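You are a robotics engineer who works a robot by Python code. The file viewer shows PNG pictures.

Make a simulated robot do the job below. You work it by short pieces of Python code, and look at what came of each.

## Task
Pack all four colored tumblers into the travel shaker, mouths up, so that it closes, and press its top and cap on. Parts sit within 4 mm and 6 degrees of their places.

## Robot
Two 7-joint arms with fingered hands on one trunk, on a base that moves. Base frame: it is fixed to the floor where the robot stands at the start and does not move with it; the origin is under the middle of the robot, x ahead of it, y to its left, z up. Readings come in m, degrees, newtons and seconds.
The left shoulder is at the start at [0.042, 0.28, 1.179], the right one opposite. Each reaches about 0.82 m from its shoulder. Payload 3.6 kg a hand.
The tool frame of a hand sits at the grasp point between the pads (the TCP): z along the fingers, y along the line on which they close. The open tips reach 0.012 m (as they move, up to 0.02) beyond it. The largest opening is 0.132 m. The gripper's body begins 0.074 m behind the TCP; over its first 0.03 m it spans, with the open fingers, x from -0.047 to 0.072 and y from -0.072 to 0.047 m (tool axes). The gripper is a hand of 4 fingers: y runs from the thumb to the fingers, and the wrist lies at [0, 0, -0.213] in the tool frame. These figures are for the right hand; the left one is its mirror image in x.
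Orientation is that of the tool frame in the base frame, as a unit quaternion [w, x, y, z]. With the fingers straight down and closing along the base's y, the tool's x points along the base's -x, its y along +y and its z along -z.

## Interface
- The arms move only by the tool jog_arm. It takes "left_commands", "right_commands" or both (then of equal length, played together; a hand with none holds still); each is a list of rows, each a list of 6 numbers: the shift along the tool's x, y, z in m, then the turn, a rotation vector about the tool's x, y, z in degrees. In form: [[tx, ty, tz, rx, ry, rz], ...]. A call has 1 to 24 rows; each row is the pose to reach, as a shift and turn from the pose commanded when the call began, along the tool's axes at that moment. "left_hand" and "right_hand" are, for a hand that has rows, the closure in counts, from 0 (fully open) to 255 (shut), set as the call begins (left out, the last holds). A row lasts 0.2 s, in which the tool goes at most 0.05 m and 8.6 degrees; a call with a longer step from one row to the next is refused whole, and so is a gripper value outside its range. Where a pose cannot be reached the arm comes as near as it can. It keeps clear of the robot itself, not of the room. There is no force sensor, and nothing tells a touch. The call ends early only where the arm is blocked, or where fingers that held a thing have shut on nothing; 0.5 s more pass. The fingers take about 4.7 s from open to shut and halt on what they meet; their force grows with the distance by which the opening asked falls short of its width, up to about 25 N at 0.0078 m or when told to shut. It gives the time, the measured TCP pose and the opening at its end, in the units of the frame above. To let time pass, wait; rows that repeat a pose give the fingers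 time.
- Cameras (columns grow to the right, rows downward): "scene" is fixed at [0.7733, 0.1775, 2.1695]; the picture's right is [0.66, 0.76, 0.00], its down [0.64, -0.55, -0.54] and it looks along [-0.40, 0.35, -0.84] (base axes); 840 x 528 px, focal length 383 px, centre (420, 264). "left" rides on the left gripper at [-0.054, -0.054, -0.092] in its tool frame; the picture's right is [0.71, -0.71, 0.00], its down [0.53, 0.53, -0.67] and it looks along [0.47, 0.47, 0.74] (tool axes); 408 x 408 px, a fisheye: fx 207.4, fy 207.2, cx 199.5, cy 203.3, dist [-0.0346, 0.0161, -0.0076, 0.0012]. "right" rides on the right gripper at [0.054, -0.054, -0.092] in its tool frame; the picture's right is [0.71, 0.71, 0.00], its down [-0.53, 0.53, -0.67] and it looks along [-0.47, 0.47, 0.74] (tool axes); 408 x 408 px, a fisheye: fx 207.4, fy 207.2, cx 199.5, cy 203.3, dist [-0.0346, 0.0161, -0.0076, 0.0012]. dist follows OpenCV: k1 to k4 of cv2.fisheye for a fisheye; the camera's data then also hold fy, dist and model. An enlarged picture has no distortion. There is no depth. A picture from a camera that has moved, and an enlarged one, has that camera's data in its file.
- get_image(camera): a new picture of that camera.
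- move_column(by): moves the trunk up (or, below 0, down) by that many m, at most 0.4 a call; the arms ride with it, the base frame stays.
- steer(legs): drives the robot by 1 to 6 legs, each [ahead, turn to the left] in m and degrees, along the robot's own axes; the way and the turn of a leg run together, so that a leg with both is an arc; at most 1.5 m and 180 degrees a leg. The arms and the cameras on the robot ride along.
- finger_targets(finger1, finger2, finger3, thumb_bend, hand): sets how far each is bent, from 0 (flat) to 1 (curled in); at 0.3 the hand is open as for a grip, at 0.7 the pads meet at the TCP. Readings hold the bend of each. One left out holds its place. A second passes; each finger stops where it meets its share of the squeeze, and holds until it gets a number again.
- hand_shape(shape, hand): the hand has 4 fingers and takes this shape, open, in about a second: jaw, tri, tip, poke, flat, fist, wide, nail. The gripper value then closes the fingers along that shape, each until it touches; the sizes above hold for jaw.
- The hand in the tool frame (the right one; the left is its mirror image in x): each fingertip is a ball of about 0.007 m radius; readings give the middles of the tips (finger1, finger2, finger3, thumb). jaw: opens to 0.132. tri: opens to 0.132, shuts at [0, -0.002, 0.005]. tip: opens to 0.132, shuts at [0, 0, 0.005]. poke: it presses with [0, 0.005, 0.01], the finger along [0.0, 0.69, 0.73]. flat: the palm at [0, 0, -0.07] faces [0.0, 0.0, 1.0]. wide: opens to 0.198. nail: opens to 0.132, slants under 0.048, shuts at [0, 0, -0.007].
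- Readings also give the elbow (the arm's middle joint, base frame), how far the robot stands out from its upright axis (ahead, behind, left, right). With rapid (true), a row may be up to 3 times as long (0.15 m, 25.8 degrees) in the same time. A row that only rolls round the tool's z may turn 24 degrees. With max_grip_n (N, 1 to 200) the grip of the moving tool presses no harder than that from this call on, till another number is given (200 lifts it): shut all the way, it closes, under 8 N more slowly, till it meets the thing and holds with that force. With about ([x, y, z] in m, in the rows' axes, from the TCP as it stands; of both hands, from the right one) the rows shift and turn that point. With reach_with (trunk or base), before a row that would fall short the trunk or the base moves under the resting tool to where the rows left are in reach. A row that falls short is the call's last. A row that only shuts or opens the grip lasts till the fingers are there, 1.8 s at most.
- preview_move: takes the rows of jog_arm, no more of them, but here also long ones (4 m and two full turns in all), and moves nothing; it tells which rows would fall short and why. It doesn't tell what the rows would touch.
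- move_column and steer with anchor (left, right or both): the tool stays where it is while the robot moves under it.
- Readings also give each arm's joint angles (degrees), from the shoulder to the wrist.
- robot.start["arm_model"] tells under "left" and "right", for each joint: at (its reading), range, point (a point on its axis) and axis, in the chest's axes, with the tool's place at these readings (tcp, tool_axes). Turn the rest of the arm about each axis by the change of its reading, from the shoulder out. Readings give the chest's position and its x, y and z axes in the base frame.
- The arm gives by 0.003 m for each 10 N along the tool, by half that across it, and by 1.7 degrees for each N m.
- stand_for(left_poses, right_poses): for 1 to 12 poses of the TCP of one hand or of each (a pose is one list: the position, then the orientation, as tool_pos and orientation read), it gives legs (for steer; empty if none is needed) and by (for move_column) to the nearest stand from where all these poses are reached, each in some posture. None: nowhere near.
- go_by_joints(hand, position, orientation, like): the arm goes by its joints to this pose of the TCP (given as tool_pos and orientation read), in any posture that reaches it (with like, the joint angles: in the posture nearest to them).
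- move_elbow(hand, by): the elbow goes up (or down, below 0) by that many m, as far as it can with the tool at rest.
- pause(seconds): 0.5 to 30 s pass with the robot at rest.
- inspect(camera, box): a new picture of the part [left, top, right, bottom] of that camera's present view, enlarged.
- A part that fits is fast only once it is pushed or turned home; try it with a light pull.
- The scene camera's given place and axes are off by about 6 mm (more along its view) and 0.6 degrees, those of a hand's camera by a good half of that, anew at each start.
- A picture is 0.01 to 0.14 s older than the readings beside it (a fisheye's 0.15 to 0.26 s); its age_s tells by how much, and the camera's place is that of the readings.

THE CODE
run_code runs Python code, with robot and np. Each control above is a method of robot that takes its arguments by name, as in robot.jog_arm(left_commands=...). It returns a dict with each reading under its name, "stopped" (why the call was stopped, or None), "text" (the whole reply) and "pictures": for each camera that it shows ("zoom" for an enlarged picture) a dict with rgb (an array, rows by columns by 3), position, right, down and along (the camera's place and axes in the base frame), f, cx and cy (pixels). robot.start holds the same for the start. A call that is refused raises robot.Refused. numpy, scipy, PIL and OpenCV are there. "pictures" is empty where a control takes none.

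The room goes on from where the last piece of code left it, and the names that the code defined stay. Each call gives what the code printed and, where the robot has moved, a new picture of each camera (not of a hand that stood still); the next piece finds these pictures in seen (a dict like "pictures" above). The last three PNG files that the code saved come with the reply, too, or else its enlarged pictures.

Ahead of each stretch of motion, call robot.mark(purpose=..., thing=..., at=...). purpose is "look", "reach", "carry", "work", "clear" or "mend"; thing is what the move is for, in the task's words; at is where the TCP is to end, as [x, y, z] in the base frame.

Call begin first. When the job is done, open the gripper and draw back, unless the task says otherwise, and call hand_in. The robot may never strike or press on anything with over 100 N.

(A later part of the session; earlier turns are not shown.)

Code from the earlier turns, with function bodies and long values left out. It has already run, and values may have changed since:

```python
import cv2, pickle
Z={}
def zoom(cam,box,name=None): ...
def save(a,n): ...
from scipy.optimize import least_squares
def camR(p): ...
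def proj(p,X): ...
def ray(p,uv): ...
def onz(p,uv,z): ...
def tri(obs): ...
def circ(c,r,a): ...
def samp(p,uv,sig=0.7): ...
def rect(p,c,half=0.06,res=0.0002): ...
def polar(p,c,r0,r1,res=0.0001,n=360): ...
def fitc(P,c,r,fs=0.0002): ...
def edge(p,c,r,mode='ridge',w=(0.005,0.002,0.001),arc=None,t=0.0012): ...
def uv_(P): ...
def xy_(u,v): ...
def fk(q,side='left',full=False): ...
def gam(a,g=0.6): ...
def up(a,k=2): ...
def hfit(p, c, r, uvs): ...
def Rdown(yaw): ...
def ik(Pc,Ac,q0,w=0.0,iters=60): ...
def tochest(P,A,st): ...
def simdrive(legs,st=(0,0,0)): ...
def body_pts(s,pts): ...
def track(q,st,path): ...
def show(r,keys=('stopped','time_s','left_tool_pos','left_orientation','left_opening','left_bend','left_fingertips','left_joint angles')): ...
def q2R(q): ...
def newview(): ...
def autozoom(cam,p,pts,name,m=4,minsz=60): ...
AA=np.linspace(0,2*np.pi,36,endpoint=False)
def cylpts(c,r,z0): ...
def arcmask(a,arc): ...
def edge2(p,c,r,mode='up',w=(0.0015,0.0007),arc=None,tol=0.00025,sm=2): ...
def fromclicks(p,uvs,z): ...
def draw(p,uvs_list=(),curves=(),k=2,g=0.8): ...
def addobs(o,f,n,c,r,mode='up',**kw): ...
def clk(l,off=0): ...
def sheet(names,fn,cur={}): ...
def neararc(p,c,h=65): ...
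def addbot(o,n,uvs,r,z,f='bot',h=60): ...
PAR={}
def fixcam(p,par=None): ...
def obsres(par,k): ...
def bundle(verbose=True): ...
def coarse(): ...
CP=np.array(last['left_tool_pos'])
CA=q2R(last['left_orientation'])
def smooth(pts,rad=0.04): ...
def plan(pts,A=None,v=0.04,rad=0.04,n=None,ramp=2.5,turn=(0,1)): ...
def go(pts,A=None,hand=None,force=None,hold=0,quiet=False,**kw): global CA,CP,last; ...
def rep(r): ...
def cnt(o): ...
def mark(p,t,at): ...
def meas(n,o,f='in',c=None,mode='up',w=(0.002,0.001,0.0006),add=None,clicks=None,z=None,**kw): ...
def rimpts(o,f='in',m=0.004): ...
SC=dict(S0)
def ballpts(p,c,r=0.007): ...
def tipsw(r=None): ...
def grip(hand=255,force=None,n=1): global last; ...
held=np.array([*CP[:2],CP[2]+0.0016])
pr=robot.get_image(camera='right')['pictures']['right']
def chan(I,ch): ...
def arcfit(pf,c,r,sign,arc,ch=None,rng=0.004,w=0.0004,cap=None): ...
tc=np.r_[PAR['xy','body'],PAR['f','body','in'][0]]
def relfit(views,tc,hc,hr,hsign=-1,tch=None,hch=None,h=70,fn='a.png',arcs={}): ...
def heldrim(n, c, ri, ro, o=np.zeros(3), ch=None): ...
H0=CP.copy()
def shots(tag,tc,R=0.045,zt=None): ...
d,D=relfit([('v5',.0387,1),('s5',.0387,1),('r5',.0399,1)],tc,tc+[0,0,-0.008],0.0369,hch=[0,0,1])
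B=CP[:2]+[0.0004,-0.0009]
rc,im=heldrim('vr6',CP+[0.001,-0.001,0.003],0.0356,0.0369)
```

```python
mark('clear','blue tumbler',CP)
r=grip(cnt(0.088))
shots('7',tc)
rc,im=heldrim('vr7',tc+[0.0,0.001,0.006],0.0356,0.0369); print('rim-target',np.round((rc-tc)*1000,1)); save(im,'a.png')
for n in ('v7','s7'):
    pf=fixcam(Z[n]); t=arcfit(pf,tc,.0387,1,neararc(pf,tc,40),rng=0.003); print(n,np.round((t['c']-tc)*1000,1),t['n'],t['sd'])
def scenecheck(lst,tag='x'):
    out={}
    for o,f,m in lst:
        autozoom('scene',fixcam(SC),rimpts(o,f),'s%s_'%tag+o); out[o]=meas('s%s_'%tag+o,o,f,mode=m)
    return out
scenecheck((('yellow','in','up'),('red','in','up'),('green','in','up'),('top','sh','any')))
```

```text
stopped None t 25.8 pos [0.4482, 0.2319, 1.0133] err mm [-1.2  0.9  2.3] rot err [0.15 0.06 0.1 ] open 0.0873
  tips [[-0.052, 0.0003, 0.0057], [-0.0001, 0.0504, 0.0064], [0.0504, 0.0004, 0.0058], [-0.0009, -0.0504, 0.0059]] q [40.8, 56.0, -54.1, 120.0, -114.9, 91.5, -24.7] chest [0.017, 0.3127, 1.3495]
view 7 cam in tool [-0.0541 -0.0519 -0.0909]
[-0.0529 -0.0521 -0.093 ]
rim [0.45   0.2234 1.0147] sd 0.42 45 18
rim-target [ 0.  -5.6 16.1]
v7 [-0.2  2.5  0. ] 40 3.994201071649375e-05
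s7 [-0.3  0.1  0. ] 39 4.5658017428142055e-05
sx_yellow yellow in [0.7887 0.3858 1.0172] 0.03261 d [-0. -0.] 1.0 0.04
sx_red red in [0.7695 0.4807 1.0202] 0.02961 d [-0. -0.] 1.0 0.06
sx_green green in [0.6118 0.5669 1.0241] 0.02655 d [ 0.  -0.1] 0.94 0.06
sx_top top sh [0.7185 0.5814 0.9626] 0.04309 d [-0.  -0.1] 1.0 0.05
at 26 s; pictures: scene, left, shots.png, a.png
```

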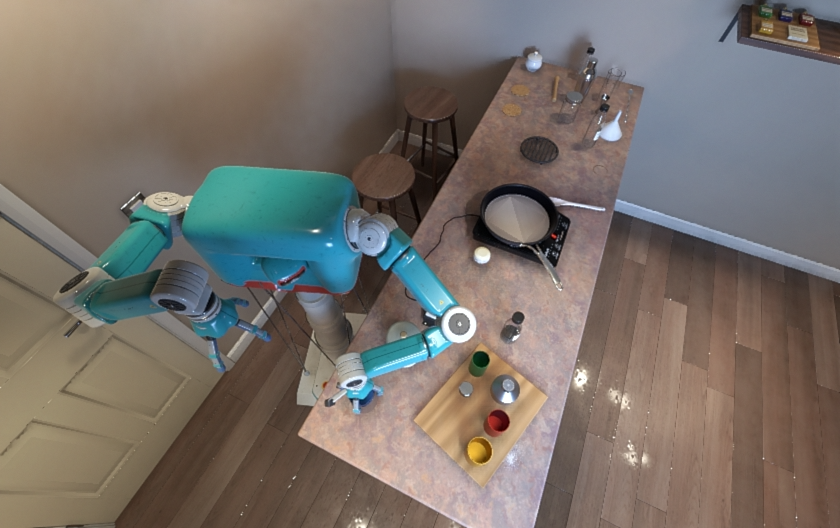

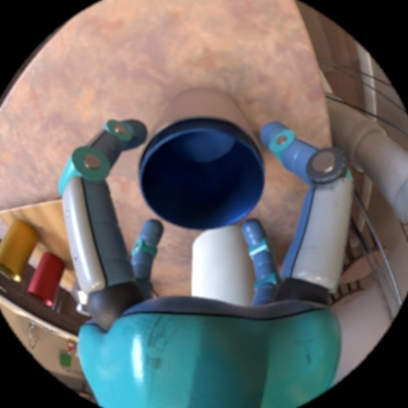

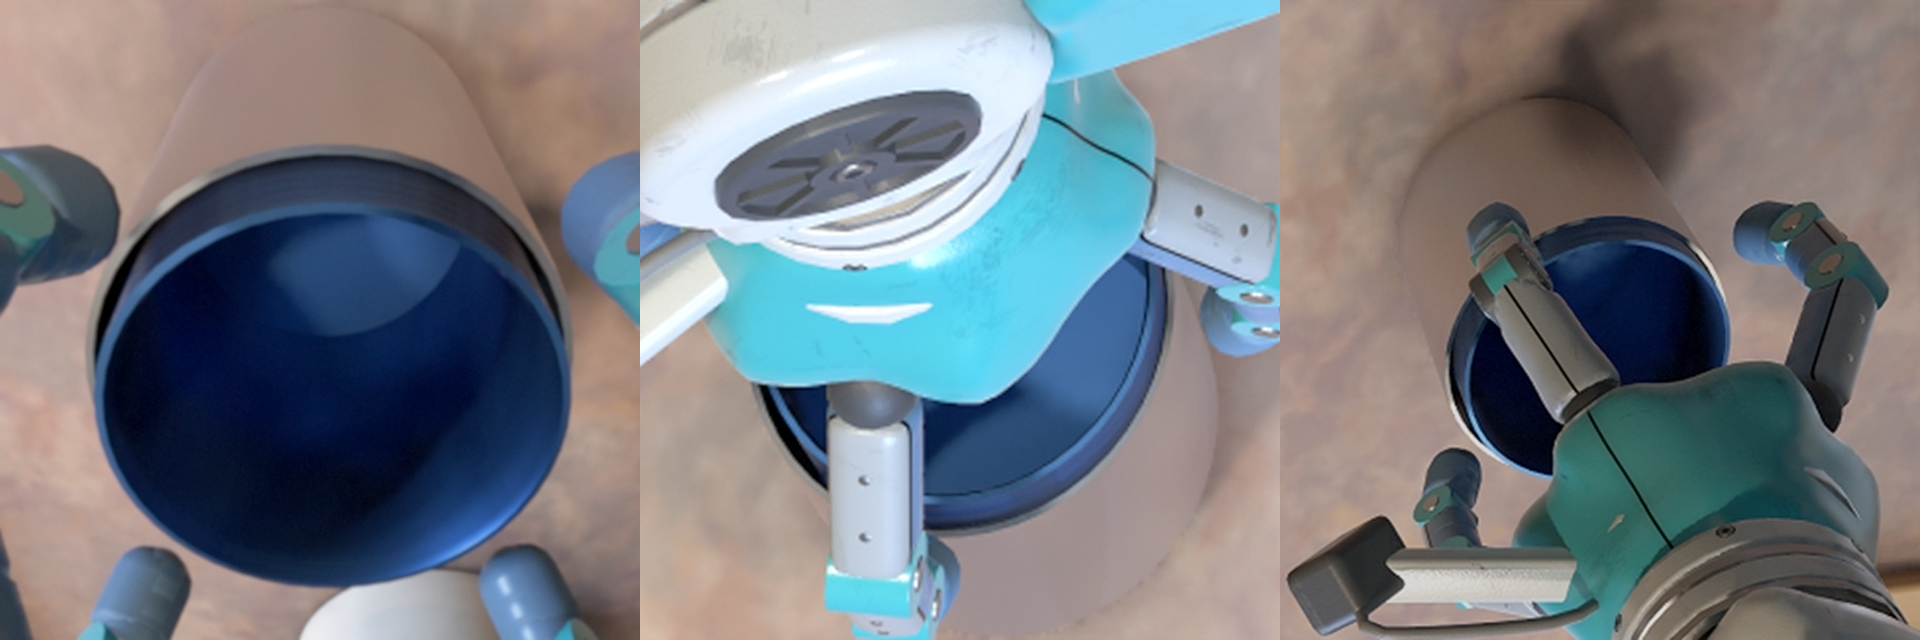

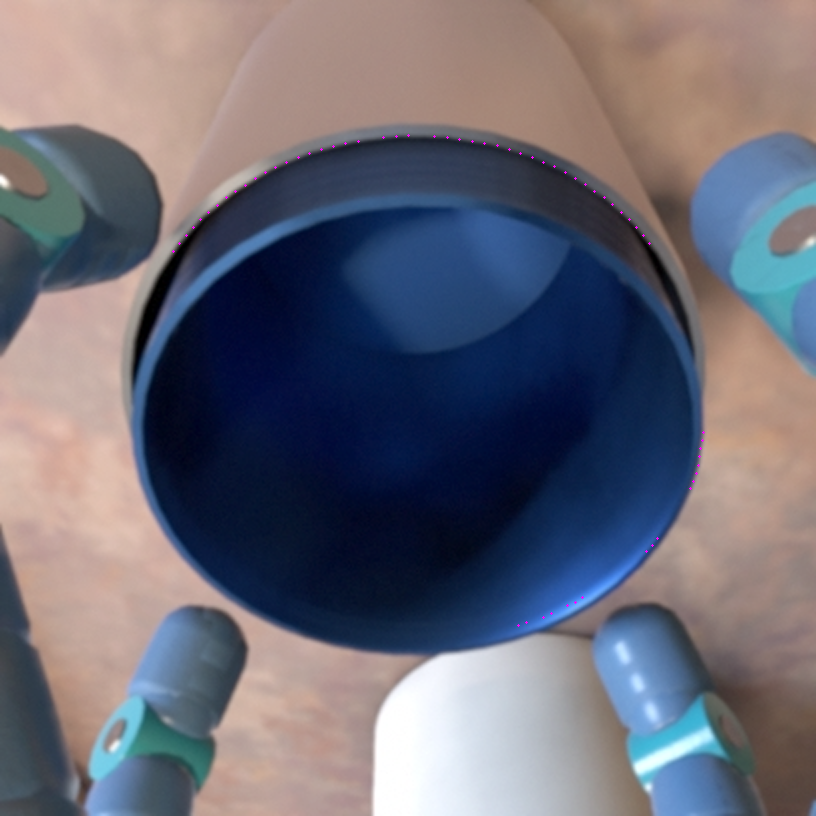

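```python
CAMT=np.array([-0.054,-0.053,-0.0914])
_az=autozoom
def autozoom(cam,p,pts,name,**kw):
    z=_az(cam,p,pts,name,**kw)
    if cam=='left': z['position']=0.25*z['position']+0.75*(CP+CA@CAMT)
    return z
y=PAR['xy','yellow']; zy=PAR['f','yellow','in'][0]
mark('reach','yellow tumbler',[*y,zy-0.002])
pts=[[*CP[:2],1.065],[*y,1.075],[*y,zy+0.026]]; kw=dict(v=0.042,rad=[(0.03,0.05),(0.06,0.028)],ramp=3)
pv=robot.preview_move(left_commands=plan(pts+[[*y,zy-0.004]],v=0.042)[0])['text']; print(pv)
```

```text
every row is in reach
left fingertips at the last pose, as now bent (base frame): [[0.824, 0.35, 1.01], [0.824, 0.421, 1.009], [0.754, 0.422, 1.009], [0.752, 0.352, 1.009]]
at 26 s; pictures: scene
```

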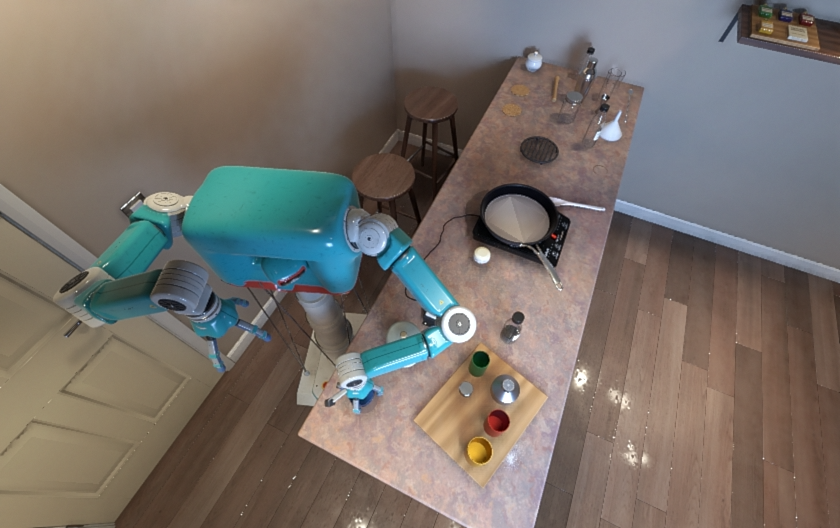

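```python
r=go(pts,**kw)
RO=dict(blue=.0369,yellow=.0338,red=.0309,green=.0278); RI=dict(blue=.0356,yellow=.0326,red=.0296,green=.0265)
def lookrim(o,tag):
    p=newview(); print(CA.T@(p['position']-CP)); n='v%s_%s'%(tag,o); autozoom('left',p,rimpts(o,m=0.008),n)
    c=np.r_[PAR['xy',o],PAR['f',o,'in'][0]]; rc,im=heldrim(n,c,RI[o],RO[o]); print('vs model',np.round((rc-c)*1000,1),'vs CP',np.round((rc-CP)*1000,1))
    pf=fixcam(Z[n]); save(im,'a.png'); return rc
rc=lookrim('yellow','8')
def lookstack(tag):
    ring=circ(tc+[0,0,0.01],0.05,AA); autozoom('scene',fixcam(SC),ring,'s'+tag); autozoom('right',pr,ring,'r'+tag); Z['r'+tag]['view']='r4'
    save(np.hstack([cv2.resize(gam(Z[n]['rgb'][:,156:684] if n[0]=='s' else Z[n]['rgb'],.75).astype(np.uint8),(816,816),interpolation=cv2.INTER_CUBIC) for n in ('s'+tag,'r'+tag)]),'stack.png')
lookstack('8')
```

```text
stopped None t 29.7 pos [0.7886, 0.387, 1.0442] err mm [-0.1  1.2  1. ] rot err [0.15 0.06 0.1 ] open 0.0874
  tips [[-0.052, 0.0003, 0.0057], [-0.0001, 0.0504, 0.0064], [0.0504, 0.0004, 0.0058], [-0.0009, -0.0504, 0.0059]] q [47.0, 67.6, -45.8, 53.0, -98.5, 83.2, -98.1] chest [0.0171, 0.3127, 1.3496]
view 8 cam in tool [-0.0557 -0.0541 -0.091 ]
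[-0.0551 -0.0534 -0.0918]
rim [0.7874 0.3854 1.0164] sd 0.2 47 59
vs model [-1.3 -0.4 -0.8] vs CP [ -1.3  -0.4 -26.8]
at 30 s; pictures: scene, left, a.png, stack.png
```

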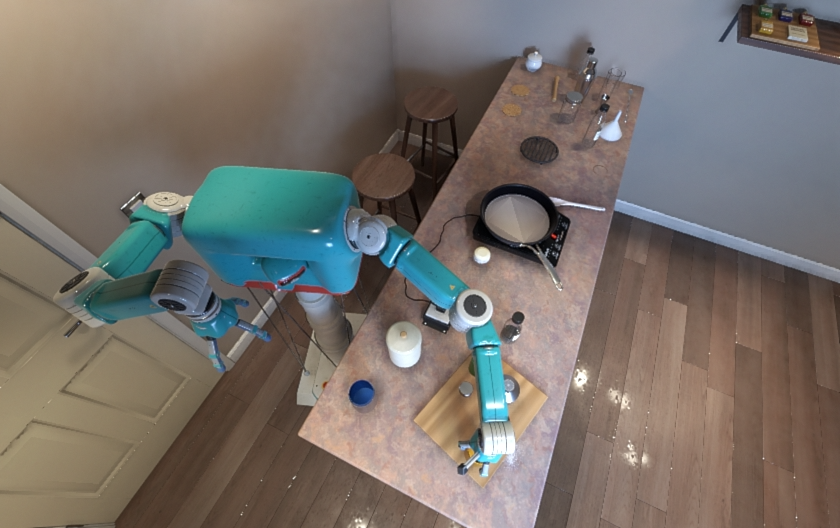

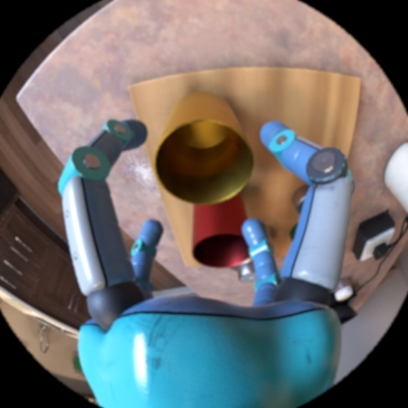

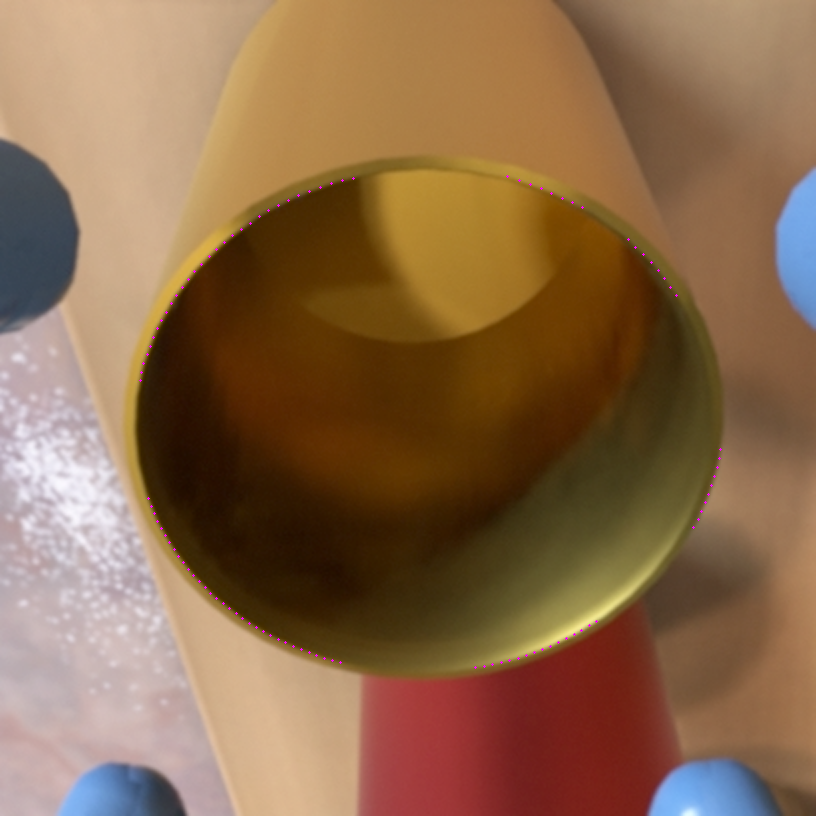

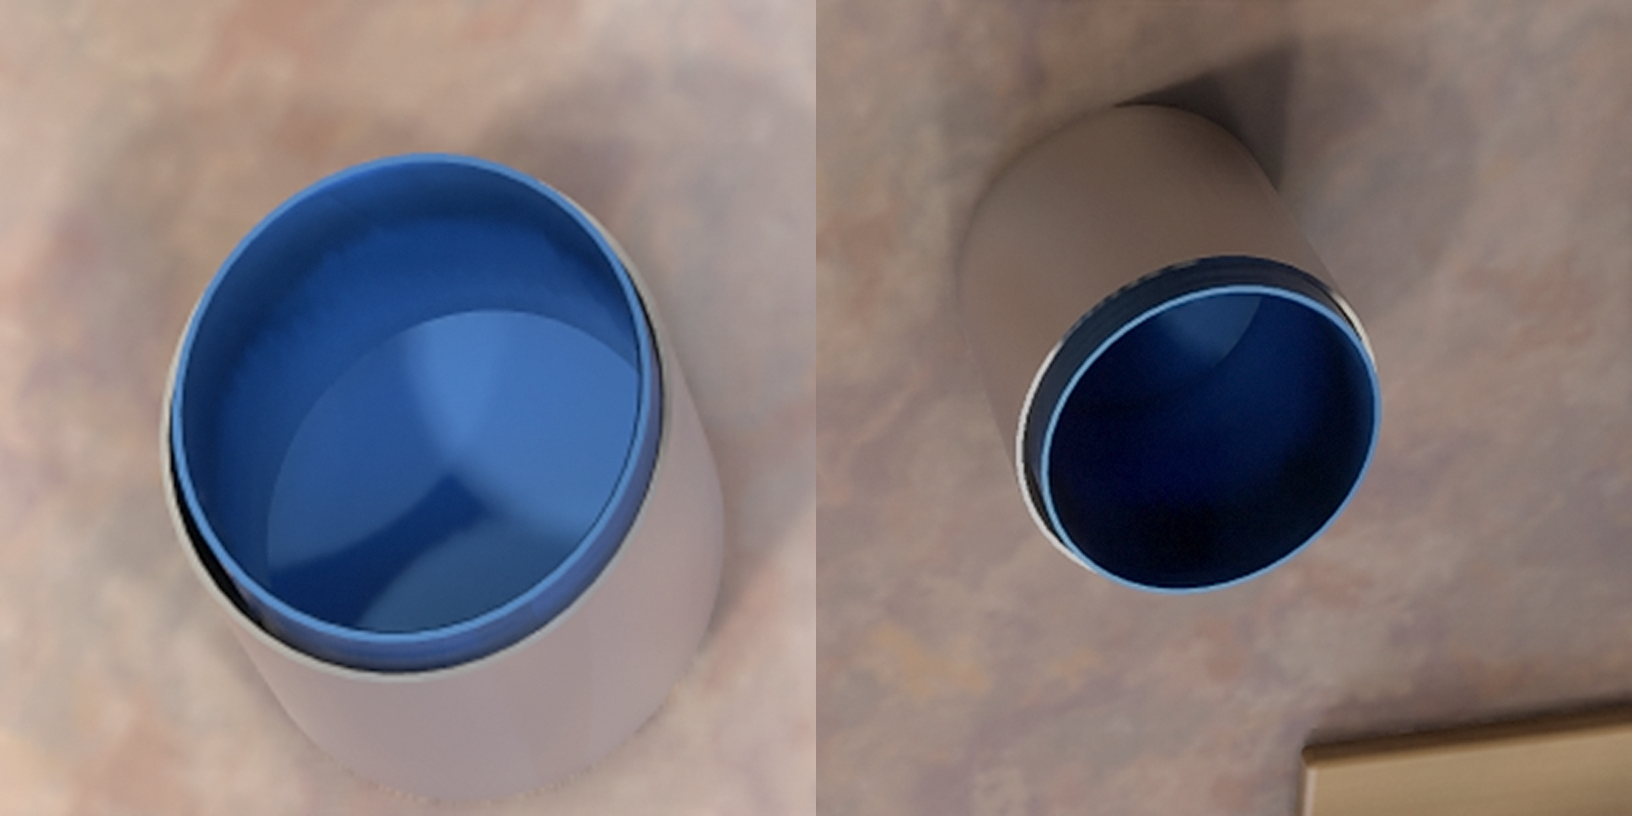

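```python
def stackrim(tag,o,c0):
    pts=[];ims=[]
    for n,off in (('s'+tag,np.zeros(3)),('r'+tag,np.array([0.0013,0.0013,0]))):
        pf=fixcam(Z[n]); pf['position']=pf['position']-off
        if n[0]=='r': pf['position']=pf['position']-(Z[n]['position']-Z['r4']['position'])
        e=edge(pf,c0,(RI[o]+RO[o])/2,w=(0.002,0.001,0.0006)); pts.append((pf,e['uv'])); print(n,e['c'],round(e['r'],5),e['frac']); ims.append(draw(pf,[e['uv']],k=1)[:408] if n[0]=='r' else draw(pf,[e['uv']],k=1)[40:448])
    s=least_squares(lambda q:np.concatenate([np.hypot(*(onz(pf,uv,q[2])[:,:2]-q[:2]).T)-q[3] for pf,uv in pts]),np.r_[c0,RI[o]],x_scale=0.001)
    print(o,'in stack',s.x,'rel body',np.round((s.x[:3]-tc)*1000,1),round(s.fun.std()*1000,2)); save(np.hstack(ims),'sr.png'); return s.x[:3]
ST={}; ST['blue']=stackrim('8','blue',tc+[0,0.001,0.010])
print(Z['r8']['position'],Z['r4']['position'])
r=go([[*(rc[:2]+[0.0005,0]),rc[2]-0.0022]],v=0.014,ramp=1.5)
r=grip(255,10)
p=newview(); autozoom('left',p,circ(CP,0.045,AA),'vr9'); rc,im=heldrim('vr9',CP+[0,0,0.002],RI['yellow'],RO['yellow']); print(np.round((rc-CP)*1000,1)); save(im,'a.png')
```

```text
s8 [0.4489 0.23   1.0086] 0.03688 0.6777777777777778
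r8 [0.4493 0.2301 1.0086] 0.03654 0.7888888888888889
blue in stack [0.4491 0.23   1.009  0.0367] rel body [-0.9  1.  10.4] 0.23
[0.2036 0.0775 1.487 ] [0.2036 0.0774 1.487 ]
stopped None t 30.8 pos [0.7881, 0.3874, 1.0153] err mm [0.2 2.  1.1] rot err [0.15 0.06 0.1 ] open 0.0874
  tips [[-0.052, 0.0003, 0.0057], [-0.0001, 0.0504, 0.0064], [0.0504, 0.0004, 0.0058], [-0.0009, -0.0504, 0.0059]] q [45.6, 65.2, -46.5, 50.2, -99.0, 80.2, -99.4] chest [0.017, 0.3127, 1.3495]
stopped None t 32.6 pos [0.7882, 0.3875, 1.0148] err mm [0.3 2.1 0.6] rot err [0.15 0.06 0.1 ] open 0.0635
  tips [[-0.0401, 0.0009, 0.0057], [0.0003, 0.0361, 0.0049], [0.0348, -0.0002, 0.0043], [-0.0002, -0.0393, 0.005]] q [45.6, 65.2, -46.5, 50.3, -99.0, 80.1, -99.3] chest [0.0172, 0.3127, 1.3495]
view 9 cam in tool [-0.0541 -0.0541 -0.0918]
rim [0.7875 0.385  1.0162] sd 0.23 68 64
[-0.4 -0.4  2.1]
at 33 s; pictures: scene, left, sr.png, a.png
```

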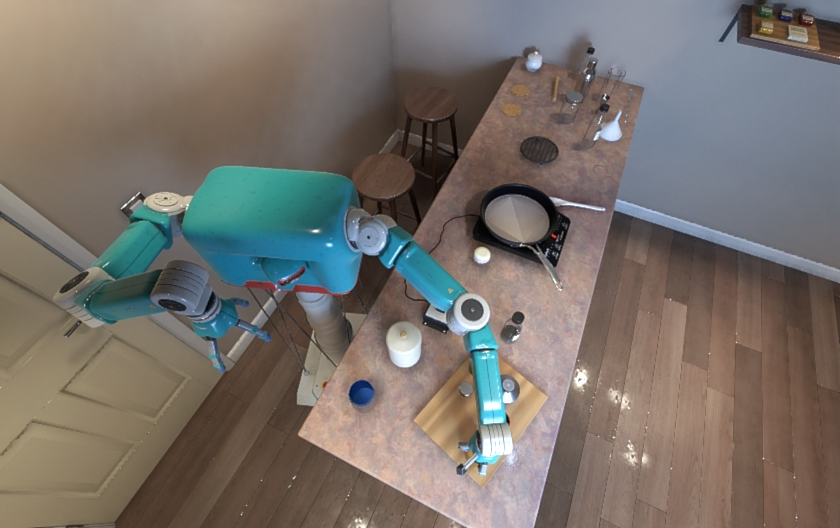

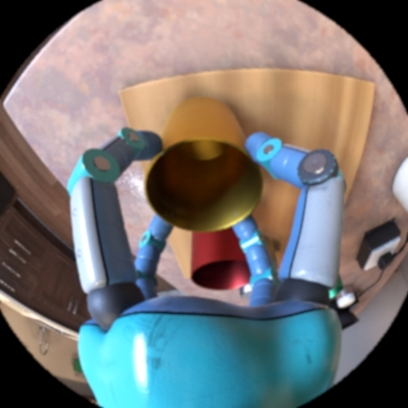

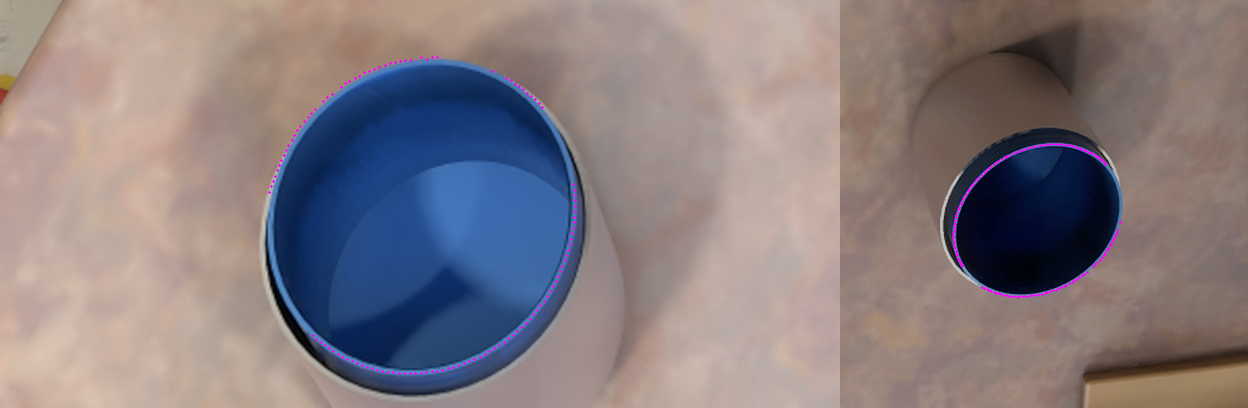

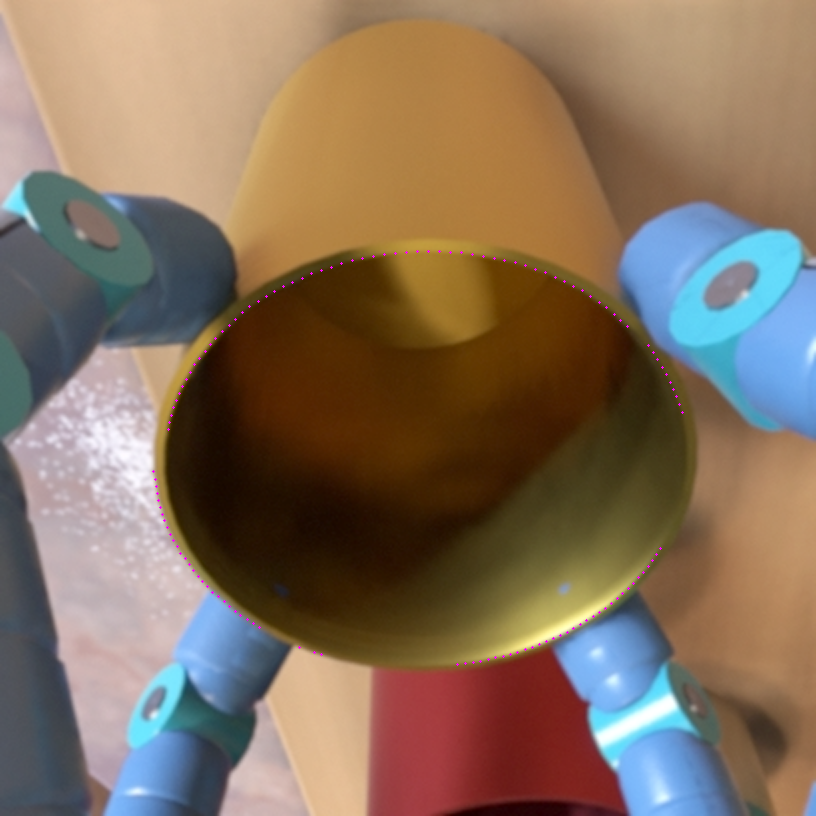

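```python
def stackrim(tag,o,c0):
    pts=[];ims=[]
    for n,off in (('s'+tag,np.zeros(3)),('r'+tag,np.array([0.0013,0.0013,0]))):
        pf=fixcam(Z[n]); pf['position']=pf['position']-off
        if n[0]=='r': pf['position']=pf['position']-(Z[n]['position']-Z['r4']['position'])
        e=arcfit(pf,c0,RI[o],1,None); pts.append((pf,e['uv'])); ims.append(draw(pf,[e['uv']],k=1)[:408] if n[0]=='r' else draw(pf,[e['uv']],k=1)[40:448])
    s=least_squares(lambda q:np.concatenate([np.hypot(*(onz(pf,uv,q[2])[:,:2]-q[:2]).T)-q[3] for pf,uv in pts]),np.r_[c0,RI[o]],x_scale=0.001)
    print(o,'in stack',s.x,'rel body',np.round((s.x[:3]-tc)*1000,1),round(s.fun.std()*1000,2),[len(u) for _,u in pts]); save(np.hstack(ims),'sr.png'); return s.x[:3]
ST['blue']=stackrim('8','blue',tc+[0,0.001,0.010])
B=np.array([0.4497,0.2314])
mark('carry','yellow tumbler',[*B,1.02])
r=go([[*CP[:2],1.10],[*B,1.14],[*B,1.1074]],v=0.04,rad=[(0.06,0.08),(0.05,0.02)],ramp=3.5)
shots('10',ST['blue'],0.043)
d,D=relfit([('v10',RI['blue'],1),('s10',RI['blue'],1),('r10',RI['blue'],1)],ST['blue'],ST['blue']+[0,0,0.008],RO['yellow'],tch=[-1,0,1.5],hch=[1,0.5,-1])
rc,im=heldrim('vr10',CP+[0,0,0.002],RI['yellow'],RO['yellow'],D[0][3]); print('rim-target',np.round((rc-ST['blue'])*1000,1))
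```

```text
blue in stack [0.4493 0.23   1.008  0.0356] rel body [-0.7  1.   9.5] 0.08 [180, 179]
stopped None t 36.1 pos [0.4481, 0.2327, 1.1113] err mm [-1.6  1.3  3.9] rot err [0.15 0.06 0.1 ] open 0.0639
  tips [[-0.0401, 0.0009, 0.0057], [0.0003, 0.0361, 0.0049], [0.0348, -0.0002, 0.0043], [-0.0002, -0.0393, 0.005]] q [53.0, 62.1, -51.0, 125.9, -99.3, 96.8, -19.5] chest [0.017, 0.3127, 1.3493]
view 10 cam in tool [-0.0539 -0.0548 -0.0909]
[-0.0522 -0.055  -0.0946]
v10 target off [1.2 1.2 0. ] 70 0.06 held-target [-1.5 -0.4  8. ] 63 0.13
s10 target off [0.1 0.1 0. ] 66 0.07 held-target [-2.2 -0.7  8. ] 65 0.07
r10 target off [1.5 1.6 0. ] 44 0.14 held-target [-0.9 -0.2  8. ] 70 0.09
joint held-target mm [-1.7  -0.78  9.87] sd 0.09
rim [0.4477 0.2295 1.1103] sd 0.29 47 82
rim-target [ -1.6  -0.5 102.3]
at 36 s; pictures: scene, left, sr.png, shots.png, a.png
```

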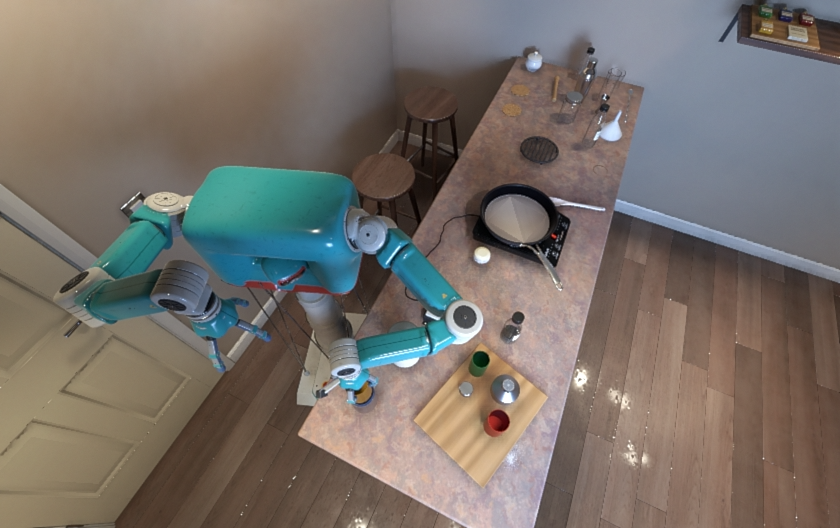

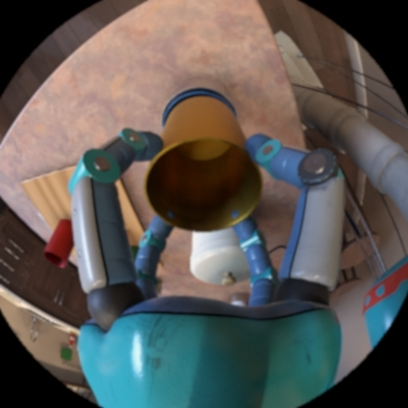

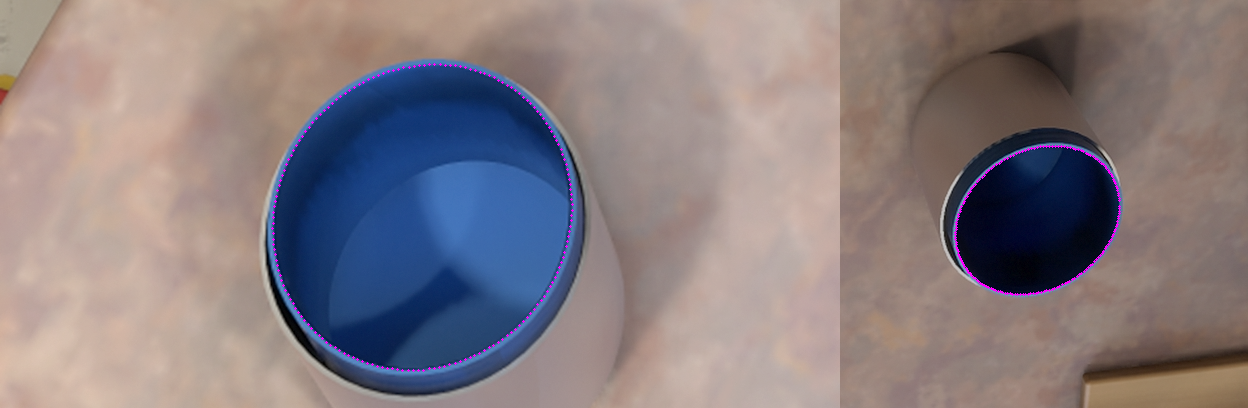

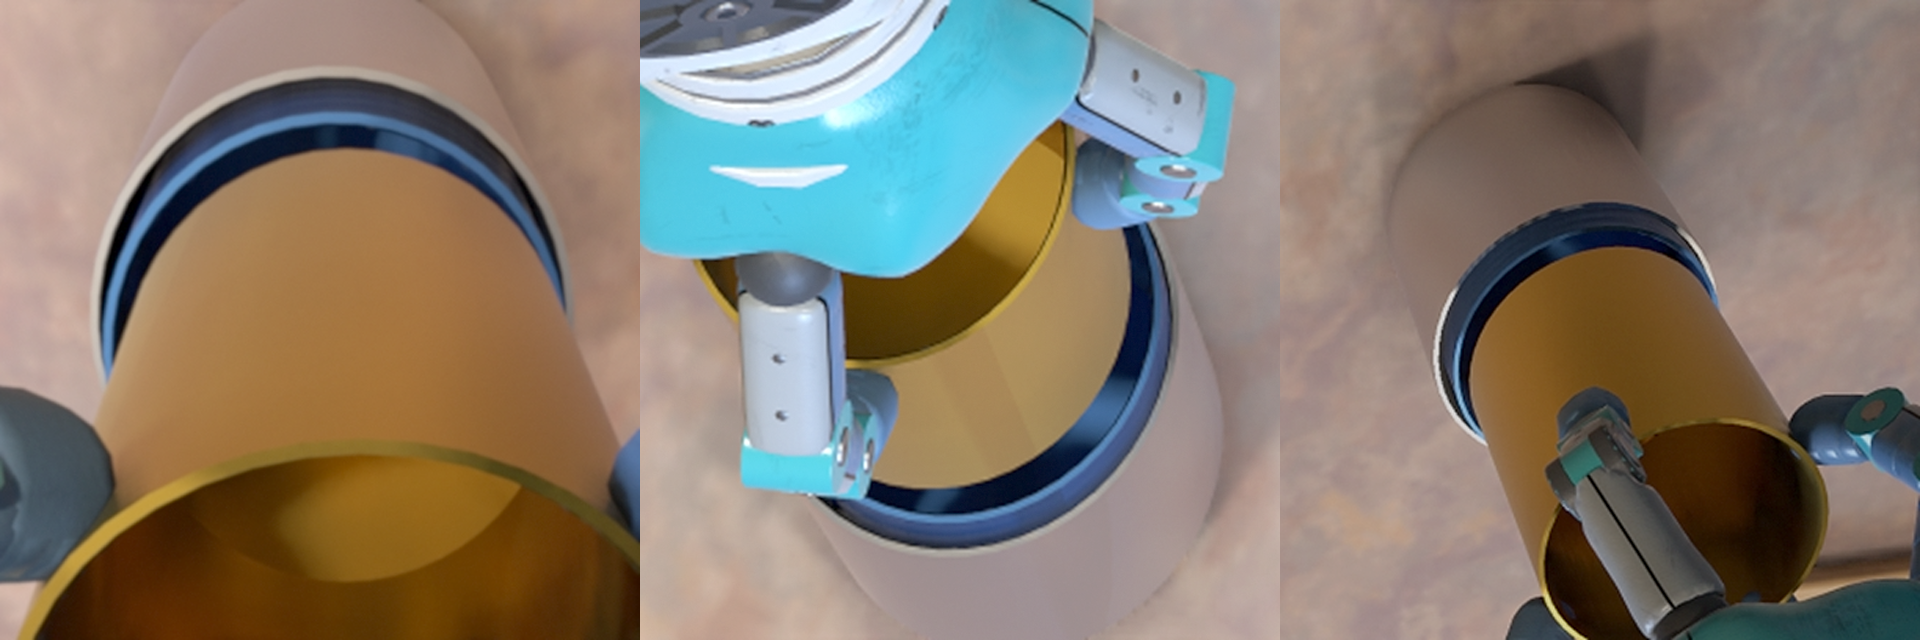

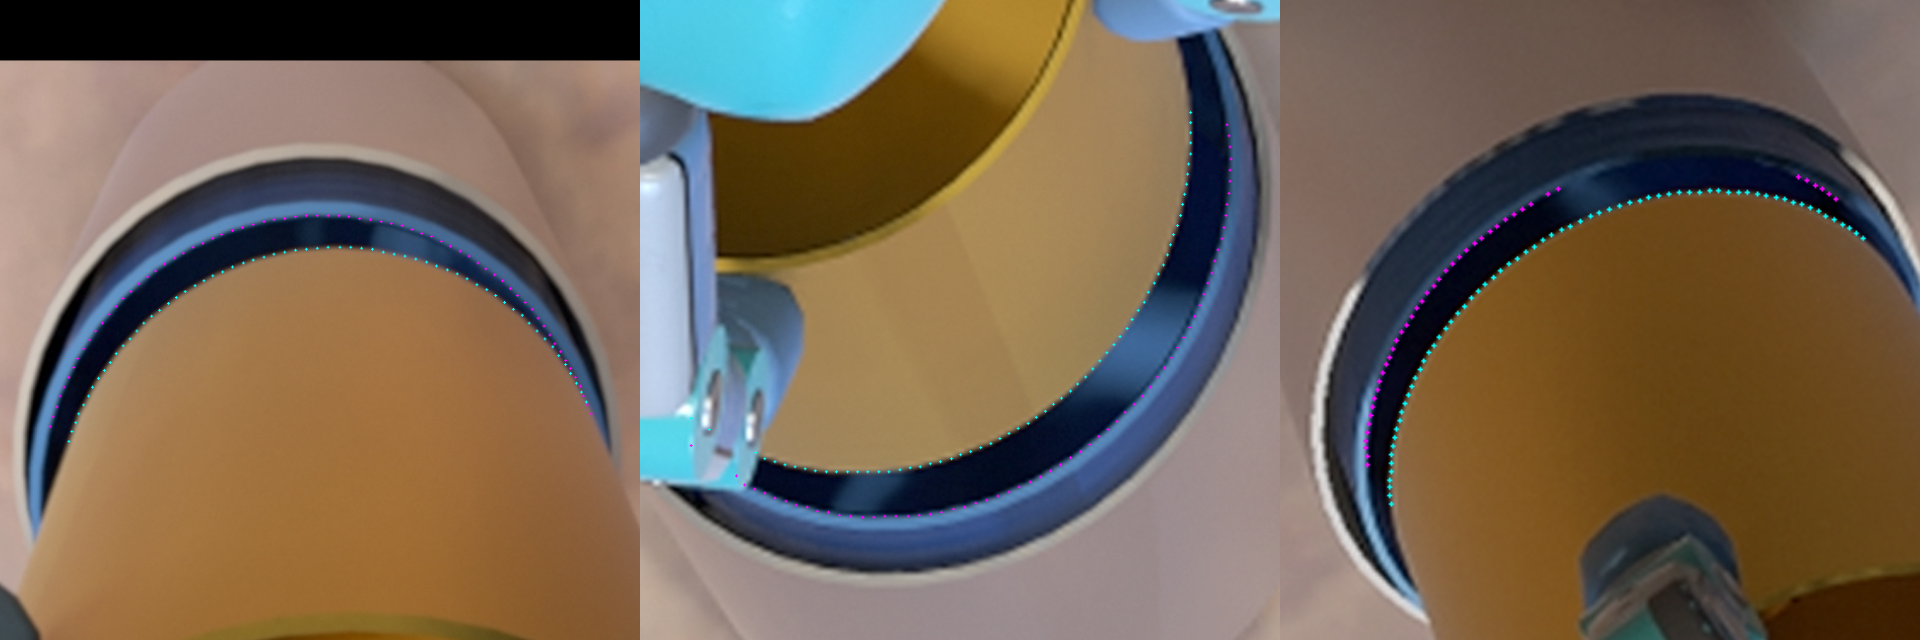

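```python
TCH=dict(blue=[-1,0,1.5],yellow=[1,1,0],red=[1.5,0,0],green=[0,1.5,0]); HCH=dict(yellow=[1,0.5,-1],red=[1,-1.3,0.3],green=[-0.7,1.3,0])
HT=dict(blue=.0886,yellow=.0922,red=.0951,green=.099)
def gap(tag,t,h,dz):
    shots(tag,ST[t],0.043)
    d,D=relfit([('v'+tag,RI[t],1),('s'+tag,RI[t],1),('r'+tag,RI[t],1)],ST[t],ST[t]+[0,0,dz],RO[h],tch=TCH[t],hch=HCH[h])
    rc,im=heldrim('vr'+tag,CP+[0,0,0.002],RI[h],RO[h],D[0][3]); print('rim-target',np.round((rc-ST[t])*1000,1)); return d
r=go([CP+[0.0015,0.0005,-0.006]],n=2)
d=gap('11','blue','yellow',0.003)
if np.hypot(*d[:2])<0.0009:
    B=CP[:2]-0.7*d[:2]
    r=go([[*B,CP[2]-0.004],[*B,CP[2]-(d[2]+HT['yellow']-0.0135)]],v=0.013,ramp=4,rad=0.002)
    shots('12',ST['blue'],0.043)
    rc,im=heldrim('vr12',CP+[0,0,0.002],RI['yellow'],RO['yellow']); print('rim-target',np.round((rc-ST['blue'])*1000,1),'vs CP',np.round((rc-CP)*1000,1))
```

```text
stopped None t 37.0 pos [0.4503, 0.2326, 1.1042] err mm [-0.9  0.7  2.8] rot err [0.15 0.06 0.1 ] open 0.0639
  tips [[-0.0401, 0.0009, 0.0057], [0.0003, 0.0361, 0.0049], [0.0348, -0.0002, 0.0043], [-0.0002, -0.0393, 0.005]] q [52.2, 62.3, -51.3, 125.4, -100.2, 96.1, -20.3] chest [0.0171, 0.3127, 1.3493]
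view 11 cam in tool [-0.0538 -0.0528 -0.0914]
[-0.053 -0.053 -0.094]
v11 target off [0.1 0.9 0. ] 70 0.03 held-target [1.3 0.  3. ] 66 0.12
s11 target off [0.  0.1 0. ] 63 0.06 held-target [1.1 0.1 3. ] 62 0.06
r11 target off [1.4 1.6 0. ] 55 0.09 held-target [1.5 0.3 3. ] 70 0.08
joint held-target mm [ 1.28 -0.01  3.6 ] sd 0.1
rim [0.4508 0.2306 1.1039] sd 0.29 49 84
rim-target [ 1.5  0.6 95.8]
at 37 s; pictures: scene, left, shots.png, a.png
```

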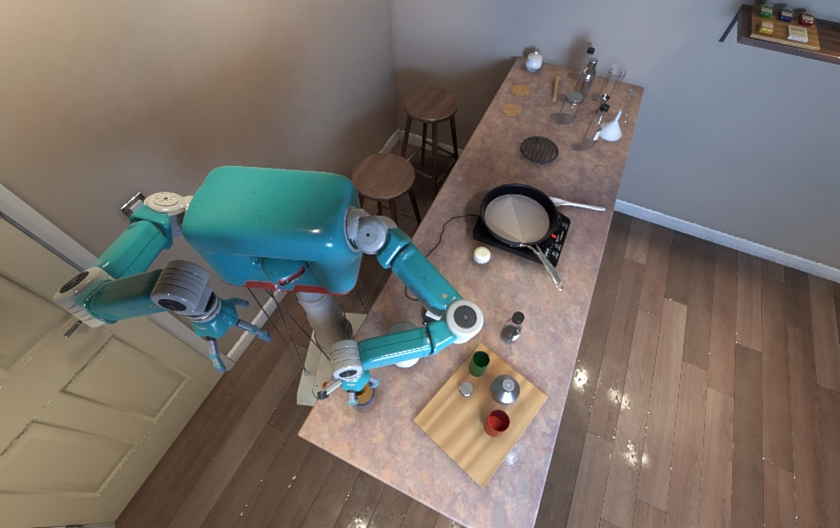

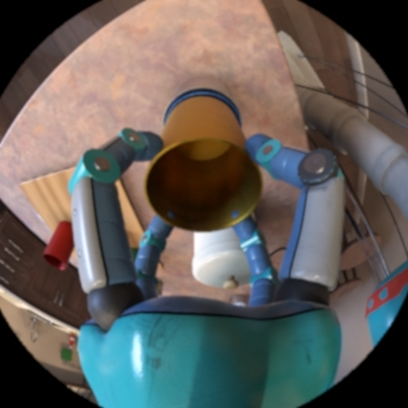

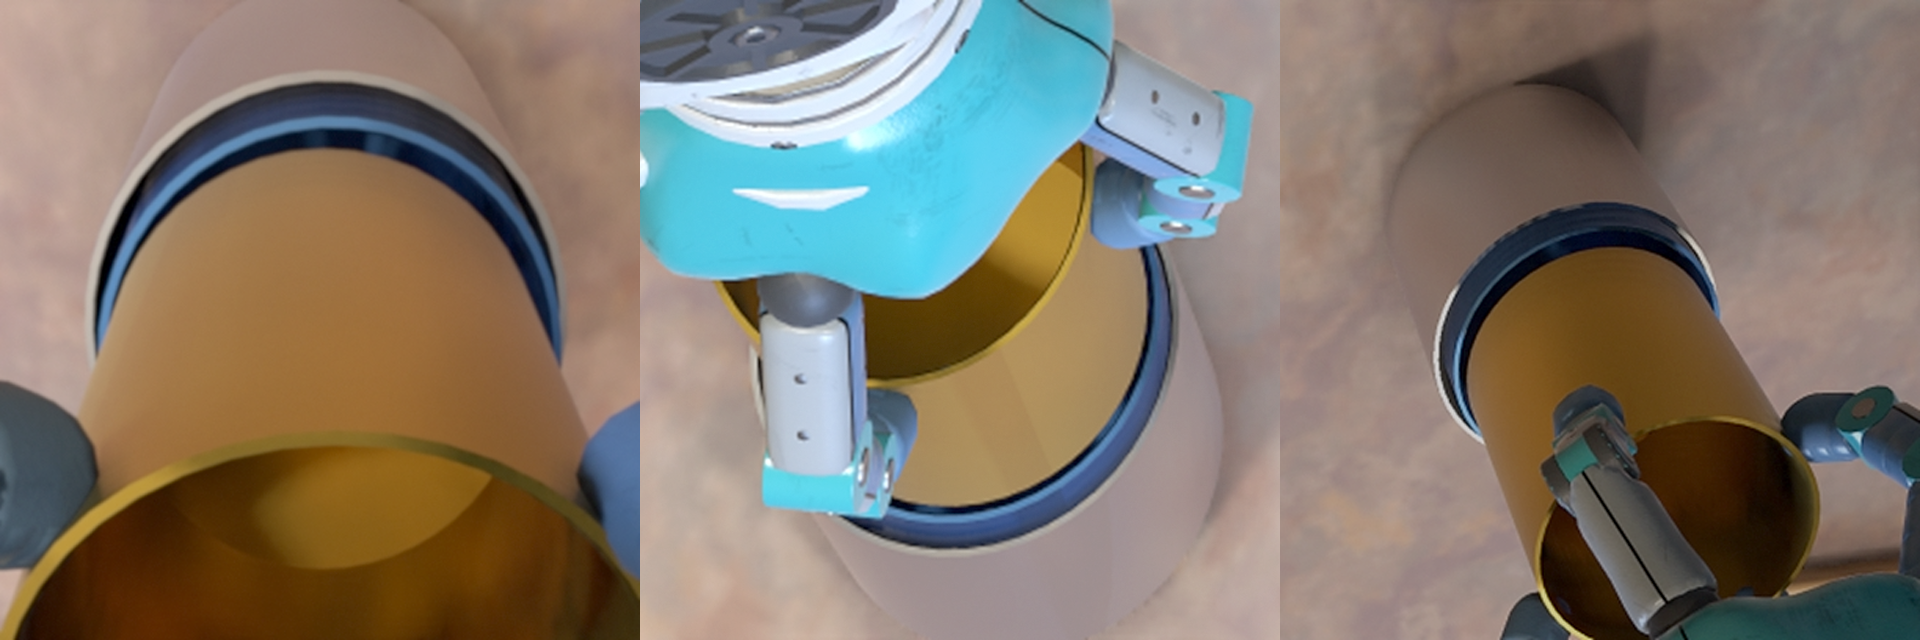

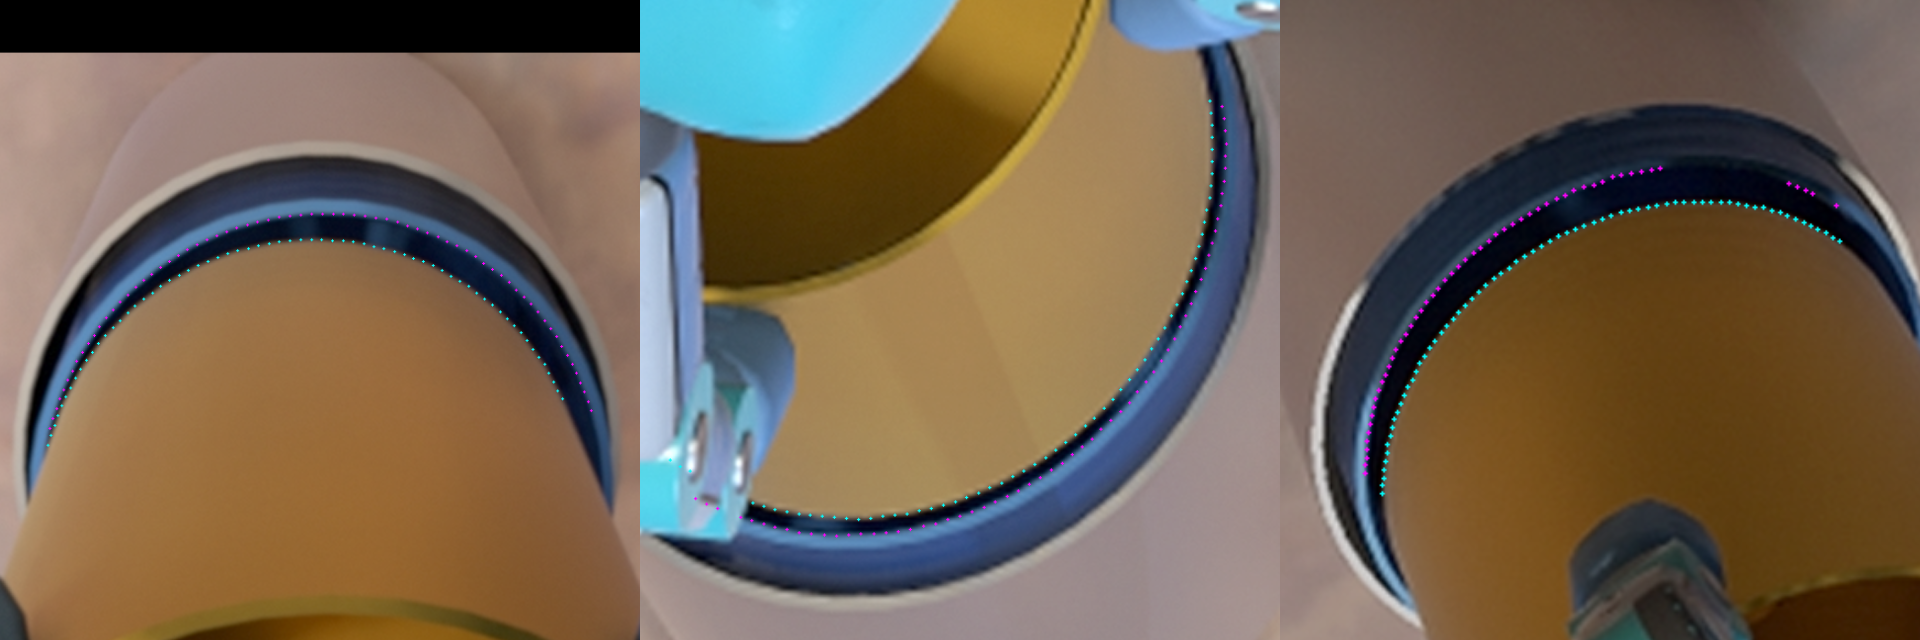

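```python
B=CP[:2]+[-0.0007,0]
r=go([[*B,CP[2]-0.002],[*(B+[-0.0002,-0.0004]),CP[2]-(d[2]+HT['yellow']-0.0138)]],v=0.012,ramp=4,rad=0.001)
shots('12',ST['blue'],0.043)
rc,im=heldrim('vr12',CP+[0,0,0.002],RI['yellow'],RO['yellow']); print('rim-target',np.round((rc-ST['blue'])*1000,1),'vs CP',np.round((rc-CP)*1000,1))
```

```text
stopped None t 39.7 pos [0.4501, 0.2318, 1.023] err mm [-0.2  0.3  3.6] rot err [0.19 0.17 0.1 ] open 0.0638
  tips [[-0.0401, 0.0009, 0.0057], [0.0003, 0.0361, 0.0049], [0.0348, -0.0002, 0.0043], [-0.0002, -0.0393, 0.005]] q [45.0, 58.5, -57.7, 120.6, -111.7, 89.1, -23.2] chest [0.0167, 0.3128, 1.3493]
view 12 cam in tool [-0.0535 -0.0522 -0.0909]
[-0.0536 -0.052  -0.0942]
rim [0.4493 0.2308 1.0226] sd 0.4 46 69
rim-target [-0.   0.8 14.6] vs CP [-1.  -0.7  3.2]
at 40 s; pictures: scene, left, shots.png
```

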